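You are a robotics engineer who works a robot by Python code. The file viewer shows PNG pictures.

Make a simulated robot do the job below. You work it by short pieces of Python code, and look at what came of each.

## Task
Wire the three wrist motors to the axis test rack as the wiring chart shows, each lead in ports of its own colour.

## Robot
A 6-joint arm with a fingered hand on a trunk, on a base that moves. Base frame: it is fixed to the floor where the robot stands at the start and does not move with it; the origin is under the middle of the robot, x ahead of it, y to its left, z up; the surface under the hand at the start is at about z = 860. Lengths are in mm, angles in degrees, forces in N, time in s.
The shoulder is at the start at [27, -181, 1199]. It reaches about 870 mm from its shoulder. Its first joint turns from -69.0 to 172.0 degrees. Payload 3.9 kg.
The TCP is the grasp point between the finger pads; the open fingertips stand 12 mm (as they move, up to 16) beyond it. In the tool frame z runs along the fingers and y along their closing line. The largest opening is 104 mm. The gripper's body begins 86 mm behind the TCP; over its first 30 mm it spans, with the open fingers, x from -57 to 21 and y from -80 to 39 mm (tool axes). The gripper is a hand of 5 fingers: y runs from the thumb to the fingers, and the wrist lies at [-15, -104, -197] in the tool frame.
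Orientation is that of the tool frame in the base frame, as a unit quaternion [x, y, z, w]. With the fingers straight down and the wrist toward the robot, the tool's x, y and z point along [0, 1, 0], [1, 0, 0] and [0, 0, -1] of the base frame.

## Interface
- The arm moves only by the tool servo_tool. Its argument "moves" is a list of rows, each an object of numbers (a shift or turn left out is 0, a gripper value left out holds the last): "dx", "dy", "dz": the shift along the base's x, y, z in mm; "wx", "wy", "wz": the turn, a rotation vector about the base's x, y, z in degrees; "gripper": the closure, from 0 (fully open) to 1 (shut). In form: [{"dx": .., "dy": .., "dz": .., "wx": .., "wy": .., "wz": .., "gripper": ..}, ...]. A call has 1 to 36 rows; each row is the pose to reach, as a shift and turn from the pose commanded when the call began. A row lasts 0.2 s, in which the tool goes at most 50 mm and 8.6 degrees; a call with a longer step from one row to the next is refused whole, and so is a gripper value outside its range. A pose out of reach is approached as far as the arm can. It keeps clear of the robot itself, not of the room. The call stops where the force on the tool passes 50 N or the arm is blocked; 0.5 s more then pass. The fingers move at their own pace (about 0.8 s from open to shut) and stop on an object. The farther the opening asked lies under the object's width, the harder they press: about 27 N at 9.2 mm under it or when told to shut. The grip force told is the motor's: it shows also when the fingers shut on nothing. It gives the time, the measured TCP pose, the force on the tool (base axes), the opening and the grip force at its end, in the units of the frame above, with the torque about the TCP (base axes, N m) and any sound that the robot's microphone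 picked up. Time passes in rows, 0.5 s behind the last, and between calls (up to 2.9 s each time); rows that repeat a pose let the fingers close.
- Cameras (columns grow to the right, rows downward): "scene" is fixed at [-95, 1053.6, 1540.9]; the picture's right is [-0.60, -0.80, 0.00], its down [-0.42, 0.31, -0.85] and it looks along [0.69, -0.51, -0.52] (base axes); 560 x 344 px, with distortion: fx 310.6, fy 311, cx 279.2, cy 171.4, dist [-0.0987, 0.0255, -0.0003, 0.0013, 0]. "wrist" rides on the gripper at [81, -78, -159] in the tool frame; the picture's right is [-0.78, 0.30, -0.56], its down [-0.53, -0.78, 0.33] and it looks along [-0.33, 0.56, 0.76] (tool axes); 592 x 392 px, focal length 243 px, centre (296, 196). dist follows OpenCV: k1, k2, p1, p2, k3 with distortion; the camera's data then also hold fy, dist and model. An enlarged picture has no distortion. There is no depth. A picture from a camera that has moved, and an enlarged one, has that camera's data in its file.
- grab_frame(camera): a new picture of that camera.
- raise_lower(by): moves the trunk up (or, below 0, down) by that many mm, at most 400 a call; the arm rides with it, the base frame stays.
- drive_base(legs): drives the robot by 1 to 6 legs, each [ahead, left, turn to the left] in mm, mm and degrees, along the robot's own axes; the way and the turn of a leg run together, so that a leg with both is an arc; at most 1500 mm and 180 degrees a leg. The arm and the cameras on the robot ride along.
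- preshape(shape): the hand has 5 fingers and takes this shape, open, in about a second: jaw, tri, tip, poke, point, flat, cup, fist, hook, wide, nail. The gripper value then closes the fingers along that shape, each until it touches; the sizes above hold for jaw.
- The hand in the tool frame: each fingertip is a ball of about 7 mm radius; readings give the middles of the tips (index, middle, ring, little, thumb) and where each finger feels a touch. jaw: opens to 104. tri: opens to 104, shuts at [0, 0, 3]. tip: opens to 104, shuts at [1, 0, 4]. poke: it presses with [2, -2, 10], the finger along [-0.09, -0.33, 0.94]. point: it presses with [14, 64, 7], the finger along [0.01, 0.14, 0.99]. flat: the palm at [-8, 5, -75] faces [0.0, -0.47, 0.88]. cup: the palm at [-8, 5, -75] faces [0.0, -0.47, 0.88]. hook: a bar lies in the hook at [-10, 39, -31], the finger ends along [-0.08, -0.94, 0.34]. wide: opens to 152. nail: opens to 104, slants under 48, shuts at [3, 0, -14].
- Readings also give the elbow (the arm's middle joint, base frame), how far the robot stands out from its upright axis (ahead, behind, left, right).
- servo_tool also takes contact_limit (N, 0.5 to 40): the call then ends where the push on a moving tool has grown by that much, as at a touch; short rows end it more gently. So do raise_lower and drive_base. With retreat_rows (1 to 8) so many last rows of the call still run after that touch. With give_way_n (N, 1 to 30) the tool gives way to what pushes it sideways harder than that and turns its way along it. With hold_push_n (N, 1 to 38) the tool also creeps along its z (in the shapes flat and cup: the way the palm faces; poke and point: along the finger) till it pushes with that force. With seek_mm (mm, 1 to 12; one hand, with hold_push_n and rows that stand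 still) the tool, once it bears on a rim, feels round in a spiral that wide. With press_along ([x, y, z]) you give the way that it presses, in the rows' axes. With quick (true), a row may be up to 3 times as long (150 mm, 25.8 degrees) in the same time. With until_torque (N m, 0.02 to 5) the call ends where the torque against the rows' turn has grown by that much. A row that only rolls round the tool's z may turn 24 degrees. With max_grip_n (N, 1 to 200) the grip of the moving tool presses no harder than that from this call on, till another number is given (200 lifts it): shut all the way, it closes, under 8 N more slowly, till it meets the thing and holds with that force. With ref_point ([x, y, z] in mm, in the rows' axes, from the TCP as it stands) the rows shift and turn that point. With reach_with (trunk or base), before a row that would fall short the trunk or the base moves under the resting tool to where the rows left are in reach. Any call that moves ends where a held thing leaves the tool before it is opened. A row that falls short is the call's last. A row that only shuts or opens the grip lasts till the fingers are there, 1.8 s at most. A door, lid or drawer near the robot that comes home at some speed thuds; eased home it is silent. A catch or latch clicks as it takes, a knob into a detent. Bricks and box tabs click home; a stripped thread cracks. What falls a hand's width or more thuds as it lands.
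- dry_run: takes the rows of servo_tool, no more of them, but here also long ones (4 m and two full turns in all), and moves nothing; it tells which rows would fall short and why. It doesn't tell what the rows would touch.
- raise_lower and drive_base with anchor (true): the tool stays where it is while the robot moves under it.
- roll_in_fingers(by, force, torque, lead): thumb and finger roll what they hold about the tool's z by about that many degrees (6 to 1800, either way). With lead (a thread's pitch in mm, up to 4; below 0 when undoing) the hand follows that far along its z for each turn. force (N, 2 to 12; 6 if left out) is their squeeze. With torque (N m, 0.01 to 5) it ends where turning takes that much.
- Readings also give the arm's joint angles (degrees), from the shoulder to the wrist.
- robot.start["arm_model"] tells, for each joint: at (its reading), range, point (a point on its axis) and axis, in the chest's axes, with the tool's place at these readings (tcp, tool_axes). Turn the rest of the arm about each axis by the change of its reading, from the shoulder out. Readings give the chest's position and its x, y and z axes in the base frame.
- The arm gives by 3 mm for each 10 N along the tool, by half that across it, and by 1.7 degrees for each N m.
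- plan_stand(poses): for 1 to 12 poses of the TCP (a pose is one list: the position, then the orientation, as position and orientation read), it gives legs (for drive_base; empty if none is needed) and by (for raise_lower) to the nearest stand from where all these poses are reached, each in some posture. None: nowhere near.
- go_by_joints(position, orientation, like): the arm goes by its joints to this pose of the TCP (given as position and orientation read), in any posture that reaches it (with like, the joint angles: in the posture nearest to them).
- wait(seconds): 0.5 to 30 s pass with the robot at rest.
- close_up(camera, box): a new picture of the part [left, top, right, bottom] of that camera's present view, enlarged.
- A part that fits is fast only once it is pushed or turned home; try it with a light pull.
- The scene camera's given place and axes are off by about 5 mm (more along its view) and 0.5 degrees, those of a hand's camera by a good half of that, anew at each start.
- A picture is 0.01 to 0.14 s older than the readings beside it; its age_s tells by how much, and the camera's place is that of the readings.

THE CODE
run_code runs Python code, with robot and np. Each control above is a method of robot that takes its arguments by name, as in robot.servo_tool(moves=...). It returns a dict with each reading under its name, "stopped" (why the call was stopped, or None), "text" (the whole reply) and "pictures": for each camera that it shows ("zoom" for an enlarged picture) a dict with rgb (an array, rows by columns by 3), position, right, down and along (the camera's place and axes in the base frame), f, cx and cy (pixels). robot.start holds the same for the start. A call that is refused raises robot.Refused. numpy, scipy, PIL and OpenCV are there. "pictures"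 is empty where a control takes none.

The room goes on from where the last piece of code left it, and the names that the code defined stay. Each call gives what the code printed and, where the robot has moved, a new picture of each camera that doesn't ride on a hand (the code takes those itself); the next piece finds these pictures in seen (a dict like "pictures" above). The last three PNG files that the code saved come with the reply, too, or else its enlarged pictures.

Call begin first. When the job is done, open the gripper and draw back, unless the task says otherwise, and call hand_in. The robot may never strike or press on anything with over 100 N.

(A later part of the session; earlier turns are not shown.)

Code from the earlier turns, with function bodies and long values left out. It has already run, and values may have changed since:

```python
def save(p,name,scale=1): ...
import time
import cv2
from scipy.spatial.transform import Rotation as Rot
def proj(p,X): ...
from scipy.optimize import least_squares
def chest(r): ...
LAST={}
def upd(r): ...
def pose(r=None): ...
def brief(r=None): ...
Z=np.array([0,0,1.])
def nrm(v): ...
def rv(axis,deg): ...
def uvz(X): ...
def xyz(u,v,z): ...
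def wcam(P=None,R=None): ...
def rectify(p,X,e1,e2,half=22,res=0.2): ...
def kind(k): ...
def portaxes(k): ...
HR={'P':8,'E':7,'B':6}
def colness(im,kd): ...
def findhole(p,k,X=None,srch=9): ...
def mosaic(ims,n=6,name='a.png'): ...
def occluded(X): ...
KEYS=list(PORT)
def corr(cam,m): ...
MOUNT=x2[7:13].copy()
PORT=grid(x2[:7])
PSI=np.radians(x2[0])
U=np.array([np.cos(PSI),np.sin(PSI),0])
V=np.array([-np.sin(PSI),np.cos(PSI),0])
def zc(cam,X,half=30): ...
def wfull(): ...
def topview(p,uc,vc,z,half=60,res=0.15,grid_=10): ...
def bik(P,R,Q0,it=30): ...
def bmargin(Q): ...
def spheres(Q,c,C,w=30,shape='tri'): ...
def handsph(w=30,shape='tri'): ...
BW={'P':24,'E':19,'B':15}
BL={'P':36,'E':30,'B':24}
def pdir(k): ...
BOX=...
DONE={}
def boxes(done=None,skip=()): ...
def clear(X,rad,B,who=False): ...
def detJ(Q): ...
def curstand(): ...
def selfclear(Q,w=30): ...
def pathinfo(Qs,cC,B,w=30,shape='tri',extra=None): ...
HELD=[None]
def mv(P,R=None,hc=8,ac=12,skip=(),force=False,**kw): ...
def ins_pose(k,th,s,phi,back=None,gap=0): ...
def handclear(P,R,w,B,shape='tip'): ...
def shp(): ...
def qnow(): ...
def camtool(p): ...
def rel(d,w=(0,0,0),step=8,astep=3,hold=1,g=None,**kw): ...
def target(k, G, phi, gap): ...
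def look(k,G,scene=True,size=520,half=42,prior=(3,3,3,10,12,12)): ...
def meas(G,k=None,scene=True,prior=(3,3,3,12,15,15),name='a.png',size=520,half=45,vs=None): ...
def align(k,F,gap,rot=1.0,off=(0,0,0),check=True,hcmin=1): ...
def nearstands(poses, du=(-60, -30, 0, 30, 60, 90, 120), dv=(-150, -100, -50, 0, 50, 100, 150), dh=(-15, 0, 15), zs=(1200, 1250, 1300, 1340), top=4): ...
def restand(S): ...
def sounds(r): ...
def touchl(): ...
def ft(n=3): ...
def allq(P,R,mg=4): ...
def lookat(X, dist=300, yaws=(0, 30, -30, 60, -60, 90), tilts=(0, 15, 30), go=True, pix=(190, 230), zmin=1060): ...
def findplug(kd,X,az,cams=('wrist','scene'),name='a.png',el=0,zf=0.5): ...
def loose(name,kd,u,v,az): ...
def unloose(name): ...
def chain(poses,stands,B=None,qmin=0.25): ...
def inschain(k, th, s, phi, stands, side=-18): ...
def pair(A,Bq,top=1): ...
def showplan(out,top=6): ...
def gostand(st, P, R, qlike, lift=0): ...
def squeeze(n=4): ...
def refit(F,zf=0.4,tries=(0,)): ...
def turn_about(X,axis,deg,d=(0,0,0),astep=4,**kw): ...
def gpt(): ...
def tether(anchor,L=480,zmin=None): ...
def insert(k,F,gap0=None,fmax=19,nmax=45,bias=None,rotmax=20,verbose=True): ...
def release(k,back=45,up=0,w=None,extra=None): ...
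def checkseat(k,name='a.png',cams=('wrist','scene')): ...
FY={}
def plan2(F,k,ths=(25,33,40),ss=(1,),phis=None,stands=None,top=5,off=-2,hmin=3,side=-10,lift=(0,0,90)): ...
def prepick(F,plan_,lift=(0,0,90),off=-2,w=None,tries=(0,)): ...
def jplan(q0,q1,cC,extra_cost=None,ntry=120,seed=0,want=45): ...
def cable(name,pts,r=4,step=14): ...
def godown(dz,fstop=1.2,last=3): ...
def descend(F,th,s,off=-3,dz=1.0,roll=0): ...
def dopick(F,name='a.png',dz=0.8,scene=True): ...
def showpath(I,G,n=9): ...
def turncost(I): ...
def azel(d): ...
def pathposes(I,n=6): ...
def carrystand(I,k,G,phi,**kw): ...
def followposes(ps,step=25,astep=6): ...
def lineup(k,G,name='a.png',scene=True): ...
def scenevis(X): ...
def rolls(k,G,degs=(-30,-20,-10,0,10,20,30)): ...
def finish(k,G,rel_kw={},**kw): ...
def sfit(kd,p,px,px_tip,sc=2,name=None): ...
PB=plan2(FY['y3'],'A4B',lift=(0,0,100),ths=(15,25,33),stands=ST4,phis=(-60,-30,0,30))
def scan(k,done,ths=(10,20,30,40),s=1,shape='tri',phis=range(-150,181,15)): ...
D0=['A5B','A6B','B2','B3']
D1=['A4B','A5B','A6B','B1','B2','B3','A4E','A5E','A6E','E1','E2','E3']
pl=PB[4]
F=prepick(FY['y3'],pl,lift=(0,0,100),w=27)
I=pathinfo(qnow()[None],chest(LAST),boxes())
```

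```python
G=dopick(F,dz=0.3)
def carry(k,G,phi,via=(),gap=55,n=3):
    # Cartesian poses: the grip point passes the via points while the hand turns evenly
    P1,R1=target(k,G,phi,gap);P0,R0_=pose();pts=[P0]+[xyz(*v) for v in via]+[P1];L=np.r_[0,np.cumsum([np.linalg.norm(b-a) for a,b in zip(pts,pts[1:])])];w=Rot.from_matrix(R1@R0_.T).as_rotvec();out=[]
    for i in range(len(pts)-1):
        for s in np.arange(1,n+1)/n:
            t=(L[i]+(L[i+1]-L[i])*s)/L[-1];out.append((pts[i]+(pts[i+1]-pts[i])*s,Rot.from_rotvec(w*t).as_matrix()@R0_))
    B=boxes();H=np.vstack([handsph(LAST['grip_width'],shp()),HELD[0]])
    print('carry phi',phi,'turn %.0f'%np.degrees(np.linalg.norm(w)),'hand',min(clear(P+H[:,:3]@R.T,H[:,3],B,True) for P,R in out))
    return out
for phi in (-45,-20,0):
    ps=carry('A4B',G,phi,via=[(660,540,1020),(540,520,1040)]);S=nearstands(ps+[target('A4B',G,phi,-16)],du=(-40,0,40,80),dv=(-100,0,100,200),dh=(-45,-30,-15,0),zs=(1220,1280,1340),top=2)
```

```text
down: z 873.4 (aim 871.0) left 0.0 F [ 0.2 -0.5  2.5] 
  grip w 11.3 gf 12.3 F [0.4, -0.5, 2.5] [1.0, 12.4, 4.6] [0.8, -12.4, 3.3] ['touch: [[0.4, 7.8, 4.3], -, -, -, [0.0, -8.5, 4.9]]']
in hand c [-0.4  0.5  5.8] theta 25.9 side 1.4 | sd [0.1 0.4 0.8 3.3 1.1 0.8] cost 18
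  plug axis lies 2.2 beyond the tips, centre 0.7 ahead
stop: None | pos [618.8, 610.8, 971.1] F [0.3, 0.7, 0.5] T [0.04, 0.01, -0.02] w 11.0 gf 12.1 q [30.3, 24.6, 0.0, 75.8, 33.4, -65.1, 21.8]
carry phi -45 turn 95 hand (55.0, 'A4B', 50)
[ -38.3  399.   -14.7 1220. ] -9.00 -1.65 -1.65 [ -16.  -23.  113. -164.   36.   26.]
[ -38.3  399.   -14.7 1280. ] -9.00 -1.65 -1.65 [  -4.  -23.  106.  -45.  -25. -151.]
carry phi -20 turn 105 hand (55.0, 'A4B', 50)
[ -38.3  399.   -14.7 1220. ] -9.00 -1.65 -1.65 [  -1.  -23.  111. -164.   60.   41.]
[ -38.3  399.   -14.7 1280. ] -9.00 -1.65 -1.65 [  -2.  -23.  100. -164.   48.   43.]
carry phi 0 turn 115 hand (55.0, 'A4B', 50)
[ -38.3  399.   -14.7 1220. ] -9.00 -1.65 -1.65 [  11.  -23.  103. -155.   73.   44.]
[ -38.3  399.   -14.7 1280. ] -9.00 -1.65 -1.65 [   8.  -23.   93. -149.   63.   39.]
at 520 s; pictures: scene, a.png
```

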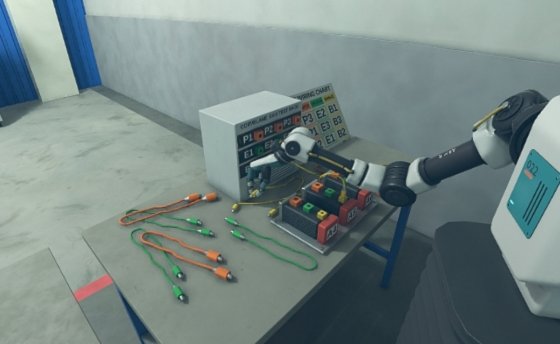

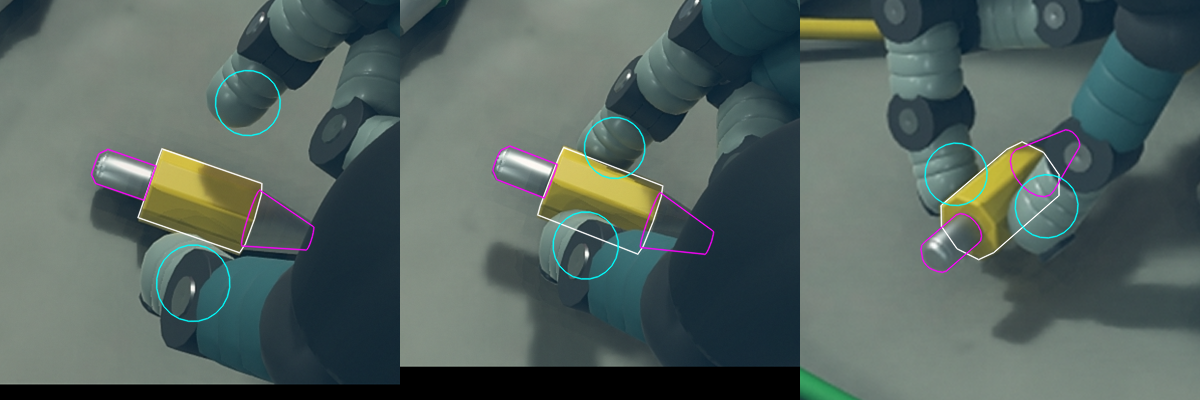

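```python
def chestb(S):
    S=np.atleast_2d(S).astype(float);dz=np.clip(1358-S[:,3],0,None);pit=np.radians(3.7*(dz/157)**2);fx=-26+17*(dz/157)**2;h=PSI+np.radians(S[:,2])
    Rh=Rot.from_euler('z',h[:,None]).as_matrix();C=Rh@Rot.from_euler('y',pit[:,None]).as_matrix()
    return S[:,:1]*U+S[:,1:2]*V+np.einsum('nij,nj->ni',Rh,np.c_[fx,np.full(len(S),-4.5),S[:,3]]),C
def nearB(B,P,rad=450):
    names,lo,hi=B;return B
def qstep(S,P,R,Q,d0,B):
    cs,Cs=chestb(S);Q2,e=bik(np.einsum('nji,nj->ni',Cs,P-cs),Cs.transpose(0,2,1)@R,Q,14);d,sv=detJ(Q2);ok=(e<0.5)&(np.sign(d)==d0)&(np.abs(Q2-Q).max(1)<40);q_=np.full(len(S),-9.)
    if ok.any():
        X,rad=spheres(Q2[ok],cs[ok],Cs[ok]);q_[ok]=np.minimum.reduce([bmargin(Q2[ok])/25,clear(X,rad,B)/50,sv[ok]/0.15,selfclear(Q2[ok])/40])
    return Q2,q_
SG=np.array([(ub,vb,hd,z) for ub in(-40,20,80,125) for vb in range(50,801,75) for hd in(-30,-15,0,15,30) for z in (1200,1270,1340)],float)
def route(ps,final=(),every=2,qmin=0.2,start=None,fw=1.0,vis=None):
    B=boxes();s0,q0,(pp,RR)=start or (np.array(curstand()),qnow(),pose());d0=np.sign(detJ(q0[None])[0][0])
    S=s0[None].copy();Q=q0[None].copy();pq=np.array([0.7]);cost=np.array([0.]);hist=[[]];ps=list(ps)
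    def advance(P,R):
        nonlocal S,Q,pq,cost,hist,pp,RR
        w=Rot.from_matrix(R@RR.T).as_rotvec();n=int(max(np.linalg.norm(P-pp)/60,np.degrees(np.linalg.norm(w))/14))+1;q_=None
        for s in np.arange(1,n+1)/n:
            if len(S)==0:return None
            Q,q_=qstep(S,pp+(P-pp)*s,Rot.from_rotvec(w*s).as_matrix()@RR,Q,d0,B);m=q_>qmin;S,Q,pq,cost,q_=S[m],Q[m],np.minimum(pq,q_)[m],cost[m],q_[m];hist=[h for h,k in zip(hist,m) if k]
        pp,RR=P,R;return q_
    def switch(i,qn):
        nonlocal S,Q,pq,cost,hist
        order=np.argsort(-(pq-cost+0.3*np.minimum(qn,1)));src=[]
        for j in order:
            if all(np.linalg.norm((S[j]-S[k])*[1,1,5,1])>170 for k in src): src.append(j)
            if len(src)==3:break
        nS,nQ,npq,nc,nh=[S],[Q],[pq],[cost],list(hist)
        for j in src:
            T=SG[np.linalg.norm((SG-S[j])*[1,1,4,1],axis=1)<430];Qx=np.tile(Q[j],(len(T),1));px=np.full(len(T),pq[j])
            for s in (0.25,0.5,0.75,1,2):
                Sx=S[j]+(T-S[j])*min(s,1);Sx[:,3]=T[:,3] if s==2 else np.maximum(S[j,3],T[:,3] if s>0.25 else (T[:,3]+S[j,3])/2)
                if s==0.25: Sx[:,:3]=S[j,:3]+(T-S[j])[:,:3]*0.15
                Qx,q_=qstep(Sx,pp,RR,Qx,d0,B);m=q_>qmin;T,Qx,px=T[m],Qx[m],np.minimum(px,q_+0.1)[m]
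                if len(T)==0:break
            if len(T): nS.append(T);nQ.append(Qx);npq.append(px);nc.append(cost[j]+0.1+np.linalg.norm((T-S[j])*[1,1,4,1],axis=1)/2500);nh+=[hist[j]+[(i,t)] for t in T]
        S,Q,pq,cost,hist=np.vstack(nS),np.vstack(nQ),np.concatenate(npq),np.concatenate(nc),nh
        o=np.argsort(-(pq-cost));_,un=np.unique(S[o].round(),axis=0,return_index=True);o=o[un];S,Q,pq,cost,hist=S[o],Q[o],pq[o],cost[o],[hist[k] for k in o]
    qn=np.array([1.])
    for i,(P,R) in enumerate(ps):
        if i%every==0: switch(i,qn)
        qn=advance(P,R)
        if qn is None or len(S)==0: print('route dies at',i);return None
    if final:
        switch(len(ps),qn)
        for P,R in final:
            qn=advance(P,R)
            if qn is None or len(S)==0: print('route dies in final');return None
    sc=pq+fw*np.minimum(qn,1.1)-cost
    if vis is not None: sc=sc-0.25*(S[:,1]+0.5*S[:,0]>690)
    j=sc.argmax();print('route %.2f path %.2f final %.2f'%(sc[j],pq[j],qn[j]),[(i,t.tolist()) for i,t in hist[j]],Q[j].round())
    return dict(sc=sc[j],sw=hist[j],ps=ps,q=Q[j],st=S[j])
def runroute(RT,**kw):
    i0=0
    for i,t in RT['sw']:
        if i>i0: followposes(RT['ps'][i0:i],**kw)
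        restand(t);i0=i
    if i0<len(RT['ps']): followposes(RT['ps'][i0:],**kw)
t=time.time();RTS={}
for phi in (-45,-20,0,20):
    ps=carry('A4B',G,phi,via=[(660,540,1020),(540,520,1040)],n=2);RTS[phi]=route(ps,[target('A4B',G,phi,-16)],vis=1)
print(time.time()-t)
```

```text
carry phi -45 turn 95 hand (55.0, 'A4B', 50)
route 1.47 path 0.53 final 1.21 [(0, [-40.0, 650.0, 30.0, 1340.0])] [-28.  32. 114. -40. -48.   6.]
carry phi -20 turn 105 hand (55.0, 'A4B', 50)
route 1.12 path 0.53 final 1.13 [(0, [-40.0, 650.0, 30.0, 1340.0]), (4, [20.0, 800.0, 0.0, 1340.0]), (6, [-40.0, 650.0, 15.0, 1340.0])] [-18.  28. 116.  12. -28. -59.]
carry phi 0 turn 115 hand (55.0, 'A4B', 50)
route 1.27 path 0.70 final 1.07 [(0, [-40.0, 575.0, 30.0, 1340.0]), (4, [-40.0, 800.0, 0.0, 1340.0]), (6, [-40.0, 650.0, 0.0, 1270.0])] [   5.   28.  117.   61.  -55. -103.]
carry phi 20 turn 126 hand (55.0, 'A4B', 50)
route 1.35 path 0.70 final 1.34 [(0, [-40.0, 575.0, 30.0, 1340.0]), (4, [20.0, 725.0, 0.0, 1340.0]), (6, [20.0, 650.0, 0.0, 1340.0])] [  -1.   39.  106.   96.  -59. -136.]
10.20366621017456
at 520 s; pictures: none, as the robot has not moved
```

```python
runroute(RTS[-45]);sv_=scenevis(gpt());print(sv_)
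G=lineup('A4B',G,scene=sv_);brief()
p=zc('scene',xyz(640,420,920),50);save(p,'b.png',2)
```

```text
stand [ -42.3  657.4   30.1 1339.8]
stop: None | pos [618.0, 614.0, 971.6] F [0.1, -0.4, 0.4] T [0.02, 0.03, -0.02] w 11.7 gf 12.4 q [35.1, 40.1, 0.0, 57.5, 54.9, -61.0, 3.9]
follow: hand 54 arm 107 self 32 sv 0.11 mg 17
False
in hand c [0.1 0.6 7.3] theta 19.4 side 0.3 | sd [0.1 0.5 1.2 9.2 1.4 1. ] cost 11
  tip-port uvz [-2.3  1.4 54.6] axis [ -9.   7. -99.] tilt 6.6
  align turn 6.6 shift [ -0.3   0.5 -33.2] | home: hand (21.3, 'm4', 0) arm 100 mg 28 sv 0.24
in hand c [0.4 0.4 7.2] theta 17.4 side 0.6 | sd [0.2 0.5 1.1 8.  1.3 0.8] cost 28
  tip-port uvz [ 0.7  1.1 21.4] axis [  -2.    3. -100.] tilt 2.3
  align turn 2.3 shift [ -1.2  -0.2 -14.6] | home: hand (21.4, 'm4', 0) arm 98 mg 32 sv 0.25
in hand c [0.4 0.6 7.3] theta 15.5 side 0.1 | sd [0.2 0.5 1.  6.7 1.3 0.8] cost 77
  tip-port uvz [-0.2  1.4  6.8] axis [  -3.    1. -100.] tilt 2.1
  off [0. 0. 0.]
stop: None | pos [417.3, 502.6, 990.3] F [-0.5, -0.8, 0.2] T [-0.03, 0.01, 0.03] w 12.0 gf 12.1 q [-29.2, 33.0, 0.0, 112.8, -50.7, -48.1, 9.9]
at 539 s; pictures: scene, a.png, b.png
```

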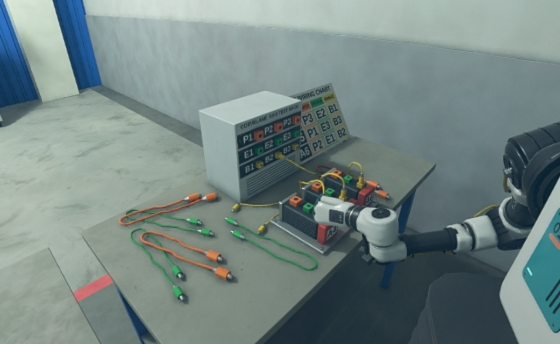

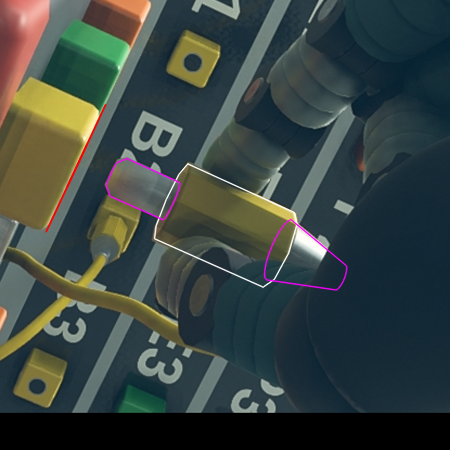

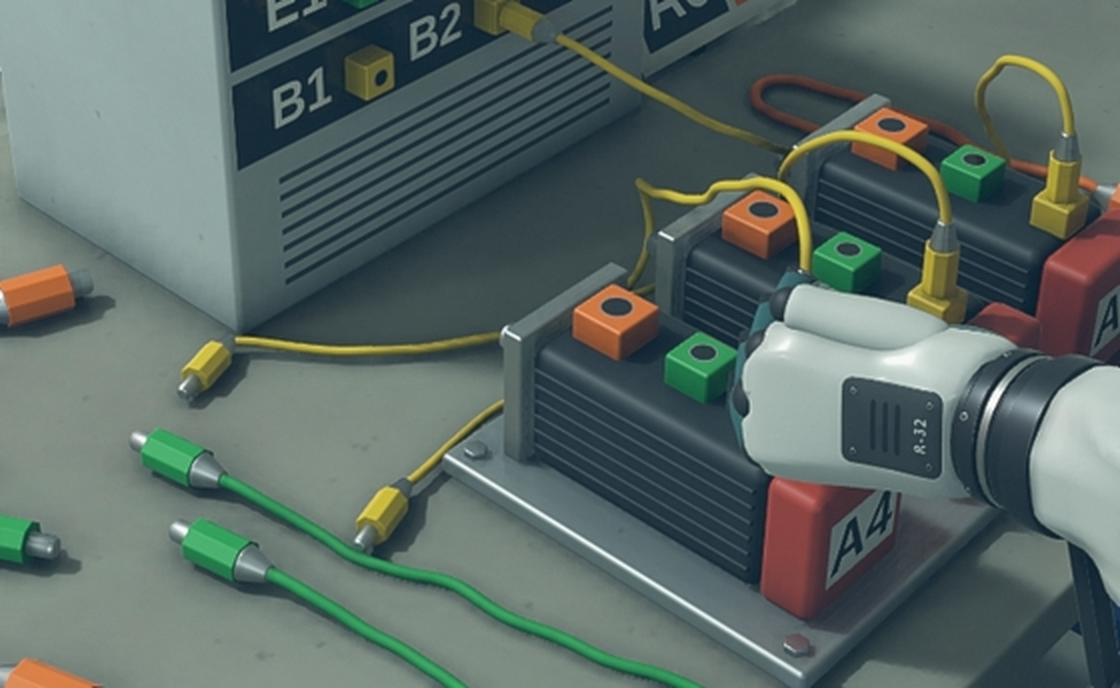

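```python
finish('A4B',G)
```

```text
3.9 mv [-0.3  0.3 -5. ] F [-1.  -0.5  5.7] M [  6.  16. -15.] rot [0. 1. 0.] gf 27 thumb -0  
   5.0 mv [-0.4  0.1 -4.9] F [-1.7 -0.6  5.6] M [ 16. -20. -12.] rot [0. 1. 0.] gf 27 thumb 2  
   6.1 mv [-1.2  0.9 -4.9] F [-0.4 -0.2  8.1] M [10. 17. 18.] rot [0. 1. 0.] gf 27 thumb 1  
   7.2 mv [-1.   1.2 -5.2] F [-0.3 -0.3 10.3] M [ 7. 18.  8.] rot [1. 1. 0.] gf 27 thumb 0  
   8.3 mv [-1.3  0.5 -6. ] F [-0.2 -0.4 12.3] M [ 47.  52. -32.] rot [1. 1. 0.] gf 27 thumb 0  
   9.4 mv [-0.3  0.5 -5.3] F [-1.  -1.3 13.8] M [25. 34. -0.] rot [2. 2. 0.] gf 27 thumb 0  
  10.5 mv [ 0.1  0.4 -5.2] F [-0.4 -1.1 17. ] M [ 40.  64. -29.] rot [3. 3. 0.] gf 27 thumb 0  
  10.9 mv [ 0.2 -0.2 -5.2] F [ 0.5 -0.9 17.2] M [-1. 96.  8.] rot [4. 5. 0.] gf 27 thumb 0  
  11.3 mv [ 3.9 -2.7 -5.8] F [ 1.1  0.5 16.2] M [-82.  49.  -0.] rot [4. 8. 0.] gf 27 thumb 0  
  11.7 mv [ 3.3 -1.3 -6.1] F [ 0.4 -1.7 15.9] M [ -2. 100.  17.] rot [2. 9. 0.] gf 28 thumb 1  
  12.8 mv [ 6.9 -2.1 -9.9] F [ 2.8  1.2 10.9] M [ -8. -42. -24.] rot [ 2. 12.  0.] gf 27 thumb -2  
  13.2 mv [  7.1  -1.9 -10. ] F [ 1.5  1.7 10.1] M [-36. -12. -22.] rot [ 2. 11.  0.] gf 27 thumb -2  
  13.6 mv [  6.2   0.6 -10.1] F [ 0.5  0.5 11.5] M [-11. -12. -11.] rot [ 1. 10.  0.] gf 27 thumb -2  
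  14.7 mv [  6.3   0.5 -10.1] F [ 0.2 -0.4 14. ] M [-42.  -9.  -1.] rot [ 1. 10.  0.] gf 27 thumb -0  
  15.8 mv [  6.6   0.3 -10.4] F [ 0.1 -1.3 16. ] M [-20. -27.  -8.] rot [-0. 10.  0.] gf 27 thumb -0  
  16.2 mv [  6.3   0.4 -10.2] F [-1.2 -1.6 16.4] M [-50. -37.  -9.] rot [-1.  9.  0.] gf 27 thumb 0  
  NO SNAP depth cmd 16.2 moved [  6.3   0.4 -10.2] F [-1.2 -1.6 16.4]
at 566 s; pictures: scene, a.png
```

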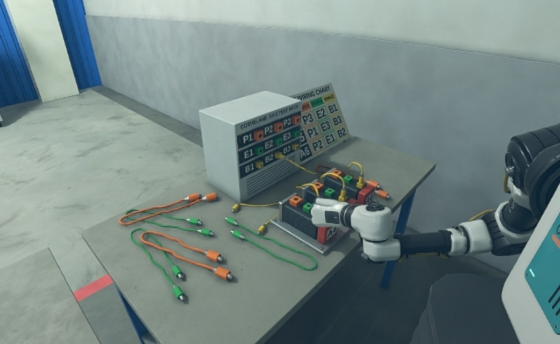

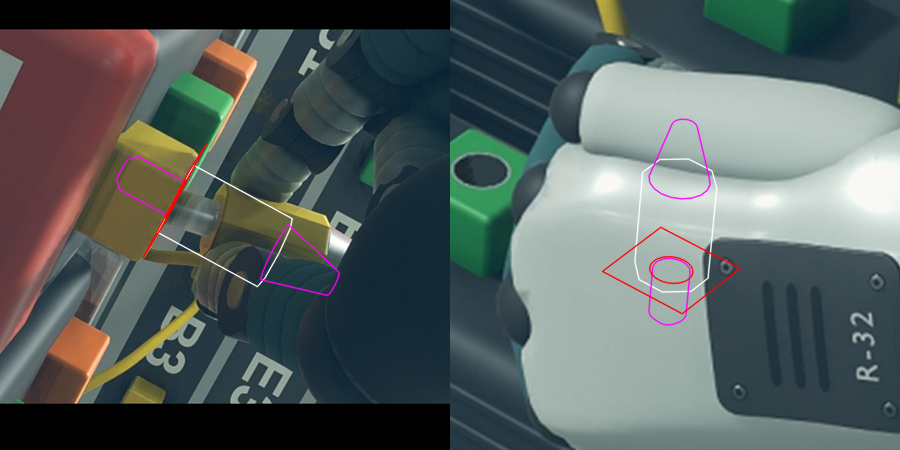

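```python
rel(Z*8,step=2,hold=2);print(uvz(LAST['mean force']));rel(Z*14,step=4,hold=2);brief();print(LAST['fingertips'],touchl())
vs,Pc,Rc=look('A4B',G,False);res=[]
for dth in (0,-20,-35):
    G2=dict(G,Rt=rv([0,1,0],-dth)@G['Rt'],ct=G['ct']-G['Rt'][:,0]*4);res.append(meas(G2,'A4B',vs=vs,name=None,prior=(5,5,5,15,20,20)))
G2=min(res,key=lambda f:f['cost']);mosaic(G2['ims'])
```

```text
[-3.9 -2.3  1.1]
stop: None | pos [423.9, 501.2, 990.4] F [-0.2, -0.1, -0.2] T [-0.03, 0.03, -0.01] w 11.0 gf 12.5 q [-26.6, 33.9, 0.0, 116.3, -36.6, -53.4, -3.8]
[[1.1, 10.8, 3.3], [-7.7, -2.3, -59.6], [-24.9, -2.9, -67.5], [-36.8, -4.4, -71.1], [1.7, -12.6, 3.7]] ['touch: [[1.3, 5.9, 3.7], -, -, -, [2.3, -9.4, 3.6]]']
in hand c [-3.5  1.5  7.3] theta 16.1 side -9.7 | sd [0.4 0.7 1.5 5.4 1.9 1.1] cost 31
  tip-port uvz [ 0.5 -5.4 10.8] axis [-27. -14. -95.] tilt 17.6
in hand c [-3.5  1.5  7.3] theta 15.9 side -9.7 | sd [0.8 0.7 1.3 5.6 1.9 1.5] cost 31
  tip-port uvz [ 0.4 -5.3 10.8] axis [-27. -14. -95.] tilt 17.7
in hand c [-2.9  4.9  4.2] theta -19.0 side 4.9 | sd [2.  1.4 2.  4.8 1.9 1.7] cost 53
  tip-port uvz [-4.2 13.9 15.7] axis [-46.  45. -76.] tilt 40.2
at 569 s; pictures: scene, a.png
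```

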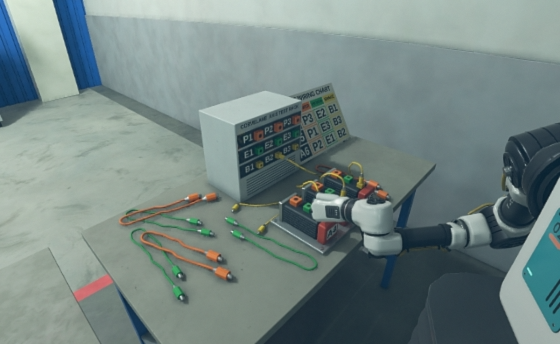

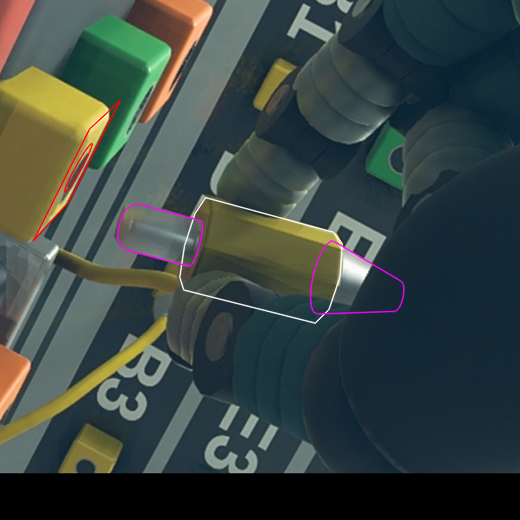

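```python
LOC={'m':np.zeros(6),'clock':None,'pos':None}
def localize(nmax=9,show=False,near=None):
    ref=corr(wcam(),MOUNT);cand=[]
    for k in KEYS:
        if k in DONE: continue
        v=PORT[k]-ref['position'];dist=np.linalg.norm(v);c=v@pdir(k)/dist
        if v@ref['along']<40 or c<0.22 or dist<55: continue
        u_,v_=proj(ref,PORT[k])
        if not(8<u_<584 and 8<v_<384) or occluded(PORT[k]): continue
        cand.append((dist/np.sqrt(c),k,dist))
    obs=[];vis=[]
    for _,k,dist in sorted(cand)[:nmax+3]:
        p=zc('wrist',PORT[k],int(max(32,243*24/dist)))
        if p is None: continue
        Xh,sc,im=findhole(p,k,srch=6);
        # check that the ring round the hole is whole
        e1,e2=portaxes(k);r_,g=rectify(p,Xh,e1,e2,12,0.25);c=colness(r_,kind(k));A,B_=np.meshgrid(g,g);rr=np.hypot(A,B_);ang=np.arctan2(A,B_);r0=HR[kind(k)]
        inn=c[rr<r0-2];sec=[c[(rr>r0+1)&(rr<r0+3)&(np.abs(np.angle(np.exp(1j*(ang-a))))<0.4)].mean() for a in np.arange(8)*np.pi/4]
        good=(min(sec)-inn.mean())>0.6*(np.median(sec)-inn.mean()) and sc>15 and inn.std()<0.25*(np.median(sec)-inn.mean())
        if good: obs.append((p,k,proj(p,Xh)))
        if show: vis.append(cv2.resize(im if good else im//3,(130,130)))
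        if len(obs)>=nmax: break
    m=np.zeros(6);sd=np.ones(6)*9;rms=0
    if obs:
        f=lambda m:np.r_[np.concatenate([(proj(corr(p,m),PORT[k])-uv)/p['f']*243/0.12 for p,k,uv in obs]),m[:3]/1.5,m[3:]/0.15]
        s=least_squares(f,m,loss='soft_l1');m=s.x;sd=np.sqrt(np.diag(np.linalg.inv(s.jac.T@s.jac)));rms=np.sqrt(np.mean(f(m)[:-6]**2))*0.12
    LOC.update(m=m,pos=list(LAST['position']));Pc0=camtool(obs[0][0])[0] if obs else 0;Pc1=camtool(corr(obs[0][0],m))[0] if obs else np.zeros(3)
    print('  loc',[k for _,k,_ in obs],'tcp shift',uvz(Pc1-Pc0),'sd',sd[:3],'rms %.2f'%rms)
    if show and vis: mosaic(vis,n=12,name='c.png')
    return m
def look(k,G,scene=True,loc=False):
    m=localize() if loc else np.zeros(6)
    P,R=pose();X=P+R@(G['ct']+G['Rt'][:,0]*12);vs=[corr(zc('wrist',X,{'B':52,'E':56,'P':62}[G['kd']]),m)];Pc,Rc=camtool(vs[0])
    if scene: vs.append(zc('scene',X,18))
    return vs,Pc,Rc
def measl(G,k,scene=True,**kw): return meas(G,k,vs=look(k,G,scene,True)[0],**kw)
G=G2;align('A4B',G,14);localize(show=True);G=measl(G,'A4B',scene=False);rolls('A4B',G,degs=(-60,-45,-30,-15,0))
```

```text
align turn 17.6 shift [-7.   2.   3.2] | home: hand (15.9, 'm4', 8) arm 94 mg 35 sv 0.26
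  loc ['B1', 'B3', 'E3'] tcp shift [ 0.2  0.8 -0.1] sd [1.  1.1 0.9] rms 0.02
  loc ['B1', 'B3', 'E3'] tcp shift [ 0.5  0.6 -0.1] sd [1.  1.  0.9] rms 0.02
in hand c [-2.4  0.8  6.6] theta 14.7 side -7.0 | sd [0.3 0.6 1.  5.4 1.2 0.9] cost 81
  tip-port uvz [-1.3  2.6 11.8] axis [   1.    5. -100.] tilt 3.0
-60 no
-45 no
-30 [ -48.   66.   95. -100.  -40.   94.] mg 4 arm 94 self 172 sv 0.05 (15.6, 'm4', 8)
-15 [-40.  49. 100. -83. -38.  64.] mg 22 arm 99 self 119 sv 0.21 (15.6, 'm4', 8)
0 [-30.  32. 102. -72. -43.  38.] mg 35 arm 94 self 66 sv 0.26 (15.6, 'm4', 8)
at 572 s; pictures: scene, c.png, a.png
```

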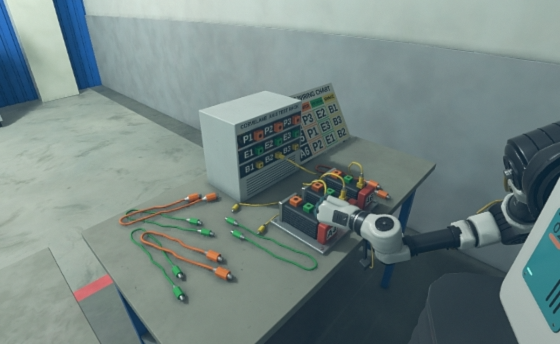

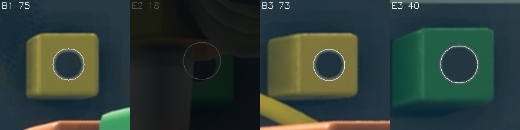

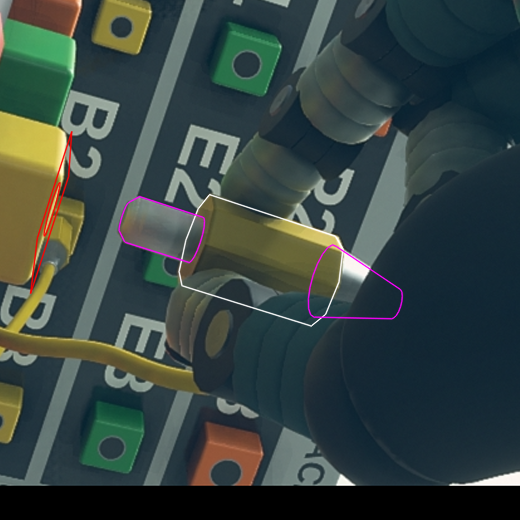

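```python
def insert(k,F,fmax=19,nmax=60,rotmax=14,verbose=True,kst=1.8,frim=4.5):
    d=pdir(k);kd=kind(k);F0,T0=ft(4);align(k,F,2.5,check=False);depth=-2.5
    vd=PORT[k]-F['vs'][0]['position'];e1=nrm(vd-d*(vd@d));e2=np.cross(d,e1)
    spots=[-1.8*e1,1.8*e1,1.8*e2,-1.8*e2,-3.4*e1,3.4*e1,1.8*(e1+e2),-1.8*(e1+e2),1.8*(e1-e2),1.8*(e2-e1)];lats=np.zeros(3);tried=[np.zeros(3)]
    Fm=np.array(LAST.get('mean force',LAST['force']))-F0;M=np.zeros(3);wsum=np.zeros(3);p0=pose()[0];snap=False;hi=0;inhole=False;H=PORT[k]+d*3
    for i in range(nmax):
        fa=-Fm@d;lat=Fm+d*fa;ln=np.linalg.norm(lat);P,R=pose();de=depth-max(fa,0)/kst;inhole=inhole or de>3.8
        if not inhole and fa>frim:
            if not spots: print('  hole not found');break
            hint=nrm(lat) if ln>0.7 else np.zeros(3);spots.sort(key=lambda s_:np.linalg.norm(s_)*0.5-s_@hint) if ln>0.7 else None
            sp=spots.pop(0);print('  rim at depth %.1f, F %s; try %s'%(de,uvz(Fm),uvz(sp)));rel(-d*(depth+3),step=2.5,hold=0);rel(sp-lats,hold=2);lats=sp.copy();depth=-3;Fm=np.array(LAST['mean force'])-F0;continue
        s=1.6 if fa<1.5 else (1.1 if fa<fmax-3 else (0.4 if fa<fmax else -0.4))
        if ln>2: s=min(s,0.4)
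        if ln>1 and not inhole: s=min(s,0.6)
        mvl=lat*0.4*(ln>0.5);mvl*=min(1,1.2/(np.linalg.norm(mvl)+1e-9));lats+=mvl
        Ml=M-d*(M@d);mn=np.linalg.norm(Ml);w=Ml/(mn+1e-9)*min(2.0,max(0,mn-15)*0.04)*(fa>2.5)*inhole
        if np.linalg.norm(wsum+w)>rotmax: w*=0
        Rr=Rot.from_rotvec(np.radians(w)).as_matrix();dp=H+Rr@(P-H)-P+d*s+mvl
        if np.linalg.norm(w)>0 and handclear(P+dp+d*6,Rr@R,LAST['grip_width']+3,boxes(skip=(k,)+tuple(n for n in BOX if n[0]=='C')),shp())[0]<2: w*=0;dp=d*s+mvl
        wsum+=w;r=rel(dp,w,step=3,astep=3,hold=2);depth+=s;snd=sounds(r);Ts=[r['wrist_torque']];Fs=[r['mean force']]
        if not snd and -(np.array(Fs[0])-F0)@d>2.5:
            r=upd(robot.wait(seconds=0.5));Ts.append(r['wrist_torque']);Fs.append(r.get('mean force',r['force']));snd=sounds(r)
        Fm=np.mean(Fs,0)-F0;M=np.mean(Ts,0)*1000-T0-np.cross(H-pose()[0],Fm);fa=-Fm@d
        if verbose and (fa>1 or snd): print('  %4.1f in %.1f F %s M %s rot %s gf %.0f th %.0f'%(depth,depth-fa/kst,uvz(Fm),uvz(M).round(),uvz(wsum).round(),r['grasp_force'],r['fingertips'][4][0]),r['stopped'] or '',snd or '')
        if snd: snap=any('snap' in x or 'click' in x for x in snd);break
        if r['stopped']: break
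        hi+=(fa>fmax-3)
        if hi>=5: break
        if depth-fa/kst>21: print('  went too far');break
    print('  snap' if snap else '  NO SNAP','depth cmd %.1f moved %s F %s'%(depth,uvz(pose()[0]-p0),uvz(Fm)));return snap
def rollposes(k,G,deg,lift=15,n=3):
    P,R=pose();X=G['c'];d=pdir(k);return [(X+rv(d,deg*s)@(P-X)-d*lift,rv(d,deg*s)@R) for s in np.arange(0,n+1)/n]
ps=rollposes('A4B',G,-55);RT=route(ps,[(ps[-1][0]-Z*42,ps[-1][1])],vis=1);print(handclear(ps[-1][0]-Z*42,ps[-1][1],14,boxes(skip=('A4B',))))
```

```text
route 1.10 path 0.59 final 0.95 [(0, [-40.0, 725.0, 15.0, 1340.0]), (2, [20.0, 650.0, 15.0, 1340.0]), (4, [20.0, 500.0, 30.0, 1340.0])] [ -38.   58.  107. -140.  -21.  116.]
(14.5, 'm4', 8)
at 572 s; pictures: none, as the robot has not moved
```

```python
align('A4B',G,6);G=measl(G,'A4B',scene=False,name='b.png',prior=(2,1,1,8,6,6))
finish('A4B',G)
```

```text
align turn 3.0 shift [ 1.6 -1.3 -6. ] | home: hand (17.4, 'm4', 8) arm 93 mg 36 sv 0.26
  loc ['B1', 'E1', 'B3', 'E3'] tcp shift [-0.7  1.1  0. ] sd [1.  1.  0.9] rms 0.03
in hand c [-2.4  0.6  6.5] theta 15.0 side -6.8 | sd [0.2 0.4 0.7 4.6 1.2 0.8] cost 72
  tip-port uvz [1.2 0.6 6.8] axis [   1.    0. -100.] tilt 0.5
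   2.3 in 0.7 F [ 0.1 -0.6  2.8] M [-25.  -8.  20.] rot [0. 0. 0.] gf 28 th 0  
   3.4 in 1.2 F [-0.1 -0.7  3.9] M [-2. 18. 16.] rot [0. 0. 0.] gf 27 th -0  
   4.5 in 1.4 F [-0.3  0.1  5.7] M [-11.  42.  33.] rot [0. 0. 0.] gf 27 th 0  
  rim at depth 1.4, F [-0.3  0.1  5.7]; try [-1.7  0.7 -0. ]
   1.8 in 0.9 F [-0.1  0.   1.6] M [19. 40. 17.] rot [0. 0. 0.] gf 12 th 0  
   2.9 in 2.2 F [-0.5 -0.3  1.3] M [-28.   4.  21.] rot [0. 0. 0.] gf 12 th -0  
   4.5 in 2.3 F [-0.3 -1.   3.9] M [  6. -35.  36.] rot [0. 0. 0.] gf 27 th 6  
   5.1 in 3.0 F [0.3 0.1 3.9] M [ 33. -20.  11.] rot [0. 0. 0.] gf 27 th 5  
   6.2 in 3.9 F [1.6 1.8 4.1] M [-8.  4. 18.] rot [0. 0. 0.] gf 26 th 3  
   6.6 in 5.6 F [0.6 1.2 1.8] M [-23.  19. -12.] rot [0. 0. 0.] gf 12 th -17  
  14.1 in 13.5 F [-0.3 -0.2  1.1] M [ 8. 17. 40.] rot [0. 0. 0.] gf 12 th -17  
  15.7 in 13.4 F [-0.5  0.5  4.1] M [ -5. -18.  26.] rot [0. 0. 0.] gf 27 th -8  
  16.8 in 12.0 F [-1.3 -0.   8.6] M [ 41. -33.  16.] rot [-0. -0.  0.] gf 27 th -8  
  17.9 in 12.2 F [-1.1  0.4 10.3] M [ 53. -10.  48.] rot [ 1. -1.  0.] gf 27 th -8  
  19.0 in 13.0 F [-1.1  0.4 10.8] M [ 63. -35.   3.] rot [ 3. -1.  0.] gf 27 th -7  
  20.1 in 13.7 F [ 0.1  0.2 11.5] M [ 76. -24.   1.] rot [ 4. -2.  0.] gf 27 th -9  
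  21.2 in 14.3 F [ 1.6  1.  12.5] M [ 64. -15.   3.] rot [ 6. -3.  0.] gf 27 th -9  
  22.3 in 13.8 F [ 0.8  0.3 15.3] M [69. 17. 27.] rot [ 8. -3.  0.] gf 28 th -9  
  23.4 in 14.5 F [-1.5  0.4 16. ] M [53. -1. 28.] rot [10. -3.  0.] gf 27 th -9  
  23.8 in 14.7 F [-0.2  1.3 16.4] M [58. 38.  1.] rot [12. -3.  0.] gf 27 th -9  
  24.2 in 18.1 F [-1.1  0.  10.9] M [47. -9.  6.] rot [13. -2.  0.] gf 27 th -7  
  25.3 in 20.6 F [ 1.2 -0.6  8.5] M [ 66.  28. -36.] rot [13. -2.  0.] gf 27 th -7  
  26.4 in 20.6 F [-0.9 -0.6 10.5] M [72.  4. 11.] rot [13. -2.  0.] gf 27 th -7  
  27.5 in 20.3 F [-0.4 -0.3 12.9] M [44. 36. 27.] rot [13. -2.  0.] gf 26 th -7  
  28.6 in 21.3 F [ 0.2 -0.4 13.1] M [61. 79. 15.] rot [13. -2.  0.] gf 27 th -8  
  went too far
  NO SNAP depth cmd 28.6 moved [ -4.5   1.9 -17.9] F [ 0.2 -0.4 13.1]
at 614 s; pictures: scene, b.png, a.png
```

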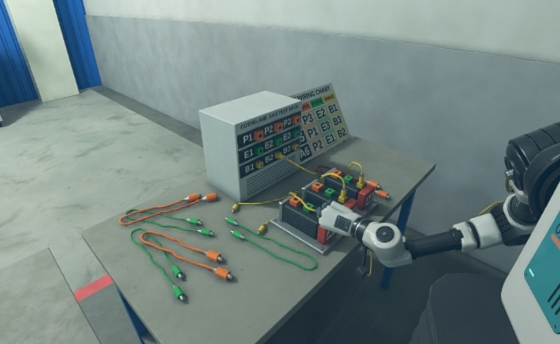

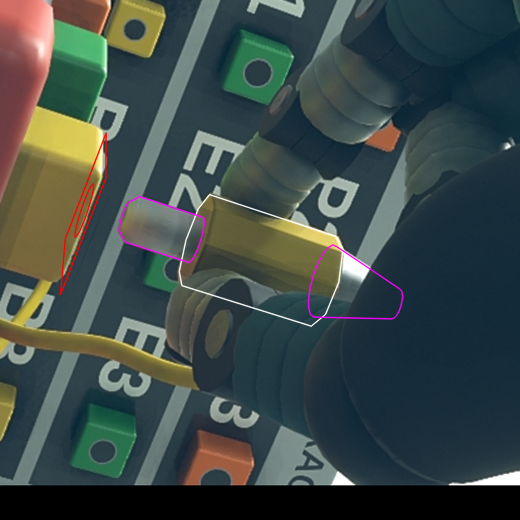

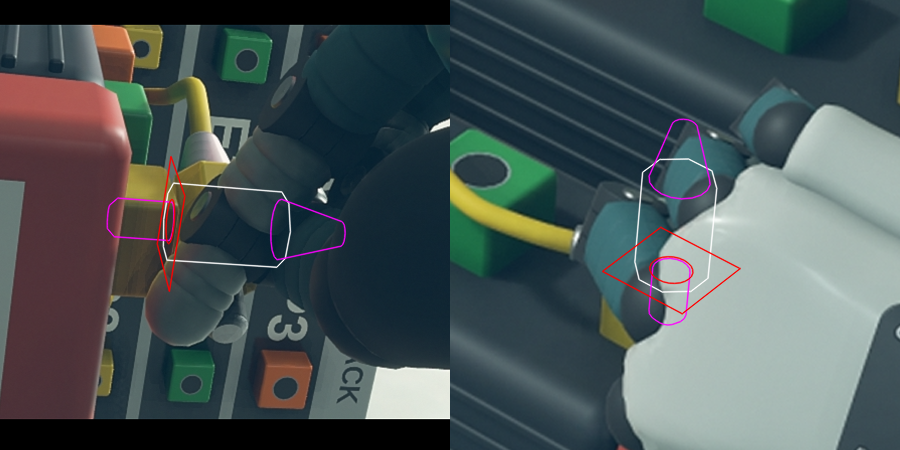

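```python
brief();print(LAST['fingertips'],touchl())
rel(Z*6,step=2,hold=2);brief();print(LAST['fingertips'],touchl())
p=zc('wrist',PORT['A4B']+Z*10,70);save(p,'a.png',2)
p=zc('scene',PORT['A4B']+Z*10+U*30,28);save(p,'b.png',2)
```

```text
stop: None | pos [412.8, 501.1, 965.8] F [0.4, -0.8, 13.7] T [0.05, -0.04, -0.01] w 4.1 gf 26.7 q [-32.0, 34.5, 0.0, 103.1, -73.7, -43.9, 52.6]
[[7.1, -21.3, -11.2], [-9.0, 1.3, -57.5], [-24.9, -3.9, -64.6], [-36.8, -4.5, -70.8], [-8.3, 13.8, -6.4]] ['touch: [-, -, -, -, [-6.7, 6.7, -0.9]]']
stop: None | pos [413.2, 502.3, 967.8] F [0.2, 0.0, 4.0] T [0.04, -0.09, -0.02] w 4.1 gf 27.1 q [-32.2, 34.7, 0.0, 103.9, -72.5, -44.2, 51.4]
[[7.1, -21.3, -11.2], [-9.0, 1.3, -57.5], [-24.9, -3.9, -64.6], [-36.8, -4.5, -70.8], [-5.6, 12.6, -5.5]] ['touch: [[0.6, -19.1, -9.9], -, -, -, [-4.8, 6.0, -1.1]]']
at 615 s; pictures: scene, a.png, b.png
```

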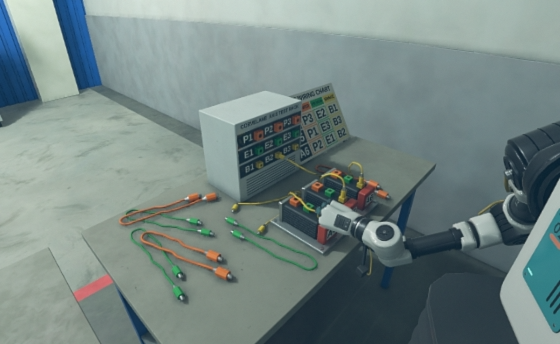

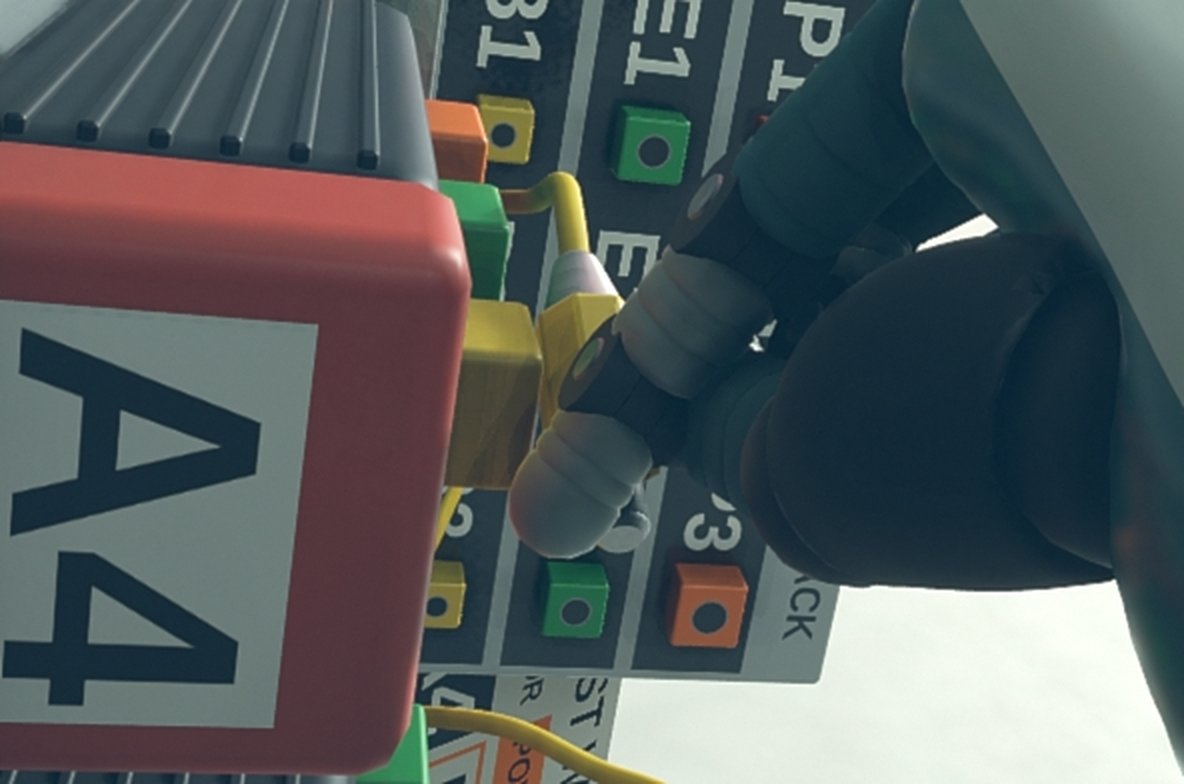

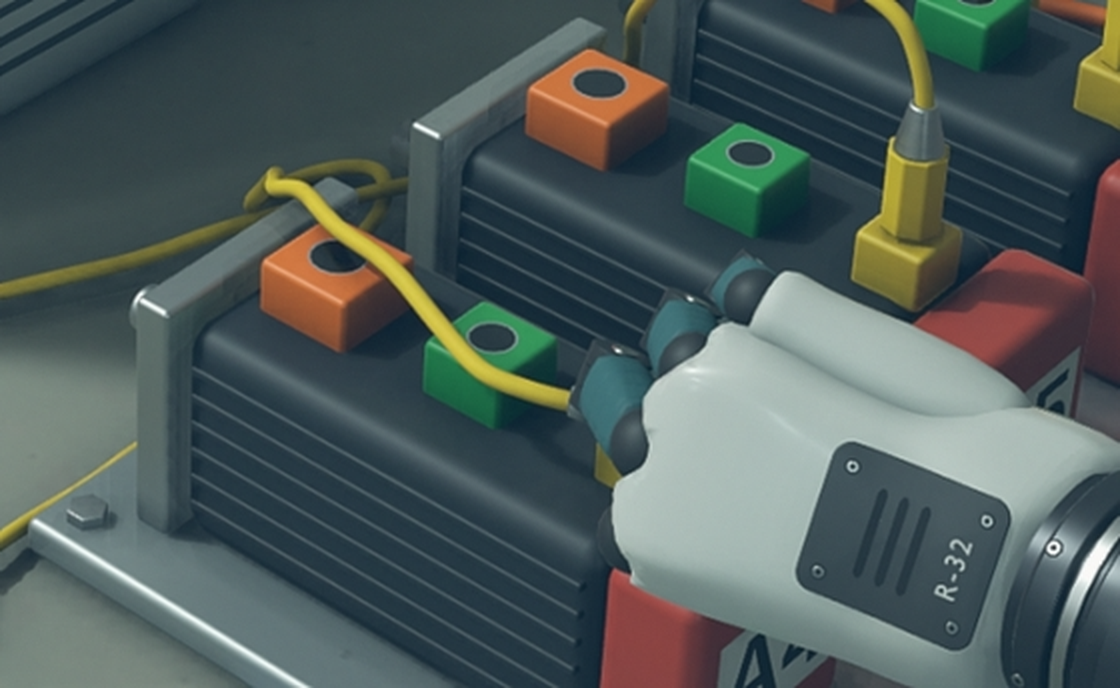

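```python
rel(Z*1.5,hold=2);brief()
for g in (0.95,0.88,0.8,0.7,0.6):
    r=upd(robot.servo_tool(moves=[{'gripper':g}]*2));print(g,r['force'],r['fingertips'][0],r['fingertips'][4],sounds(r),r['stopped'])
HELD[0]=None
r=rel(Z*40,step=6,hold=2,contact_limit=6);brief();print(sounds(r))
P,R=pose();mv(P+Z*90-V*40,R)
p=zc('scene',PORT['A4E']+V*30-Z*20,38);save(p,'a.png',2)
```

```text
stop: None | pos [412.3, 502.4, 967.7] F [0.6, -0.2, 2.9] T [0.03, 0.0, -0.01] w 4.0 gf 27.5 q [-32.5, 34.8, 0.0, 104.2, -72.3, -44.4, 51.3]
0.95 [-0.2, 0.3, 0.8] [0.4, 12.0, 5.5] [-4.2, -10.8, 2.5] [] None
0.88 [0.3, 0.5, -0.6] [1.6, 12.2, 4.4] [-0.4, -15.6, 2.9] [] None
0.8 [-0.2, 0.7, 0.7] [1.1, 16.3, 4.0] [-0.7, -17.8, 3.3] [] None
0.7 [0.0, 0.6, -0.3] [0.5, 24.2, 5.3] [0.4, -22.3, 2.8] [] None
0.6 [-0.6, 1.0, -0.5] [0.0, 28.1, 5.4] [0.1, -29.2, 3.0] [] None
stop: None | pos [411.4, 502.0, 1007.0] F [0.3, 0.4, 1.4] T [0.0, -0.03, 0.0] w 37.9 gf 0.1 q [-35.2, 40.4, 0.0, 112.2, -63.6, -49.6, 45.5]
[]
Traceback (most recent call last):
  File "code91", line 7, in <module>
    P,R=pose();mv(P+Z*90-V*40,R)
               ~~^^^^^^^^^^^^^^^
  File "code22", line 32, in mv
    if Qs is None: raise RuntimeError('no straight path')
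                   ^^^^^^^^^^^^^^^^^^^^^^^^^^^^^^^^^^^^^^
RuntimeError: no straight path
at 628 s; pictures: scene
```

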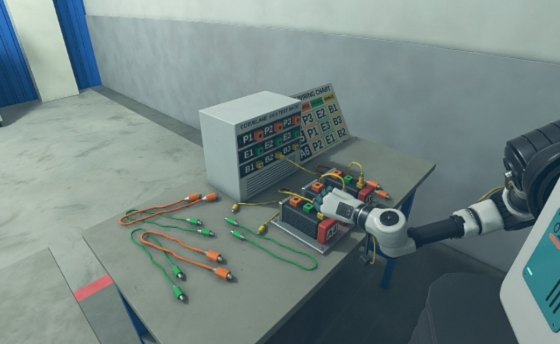

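```python
p=zc('wrist',PORT['A4B']-Z*10-V*20,90);save(p,'a.png',1.6)
P,R=pose();mv(P+Z*50,R)
lookat(xyz(540,380,930),280,yaws=(0,30,-30,60),tilts=(0,15,-15),zmin=1090)
p=wfull();save(p,'b.png',2)
p=zc('scene',PORT['A4E']+V*0-Z*20,42);save(p,'c.png',2)
```

```text
path n 25 bad 0 hand 56 arm 68 self 83 sv 0.00 uvz [ 493.  341. 1029.] [ 633.  434. 1090.] q [-23. 100.  66. -61.  53. 150.]
at 636 s; pictures: scene, a.png, b.png, c.png
```

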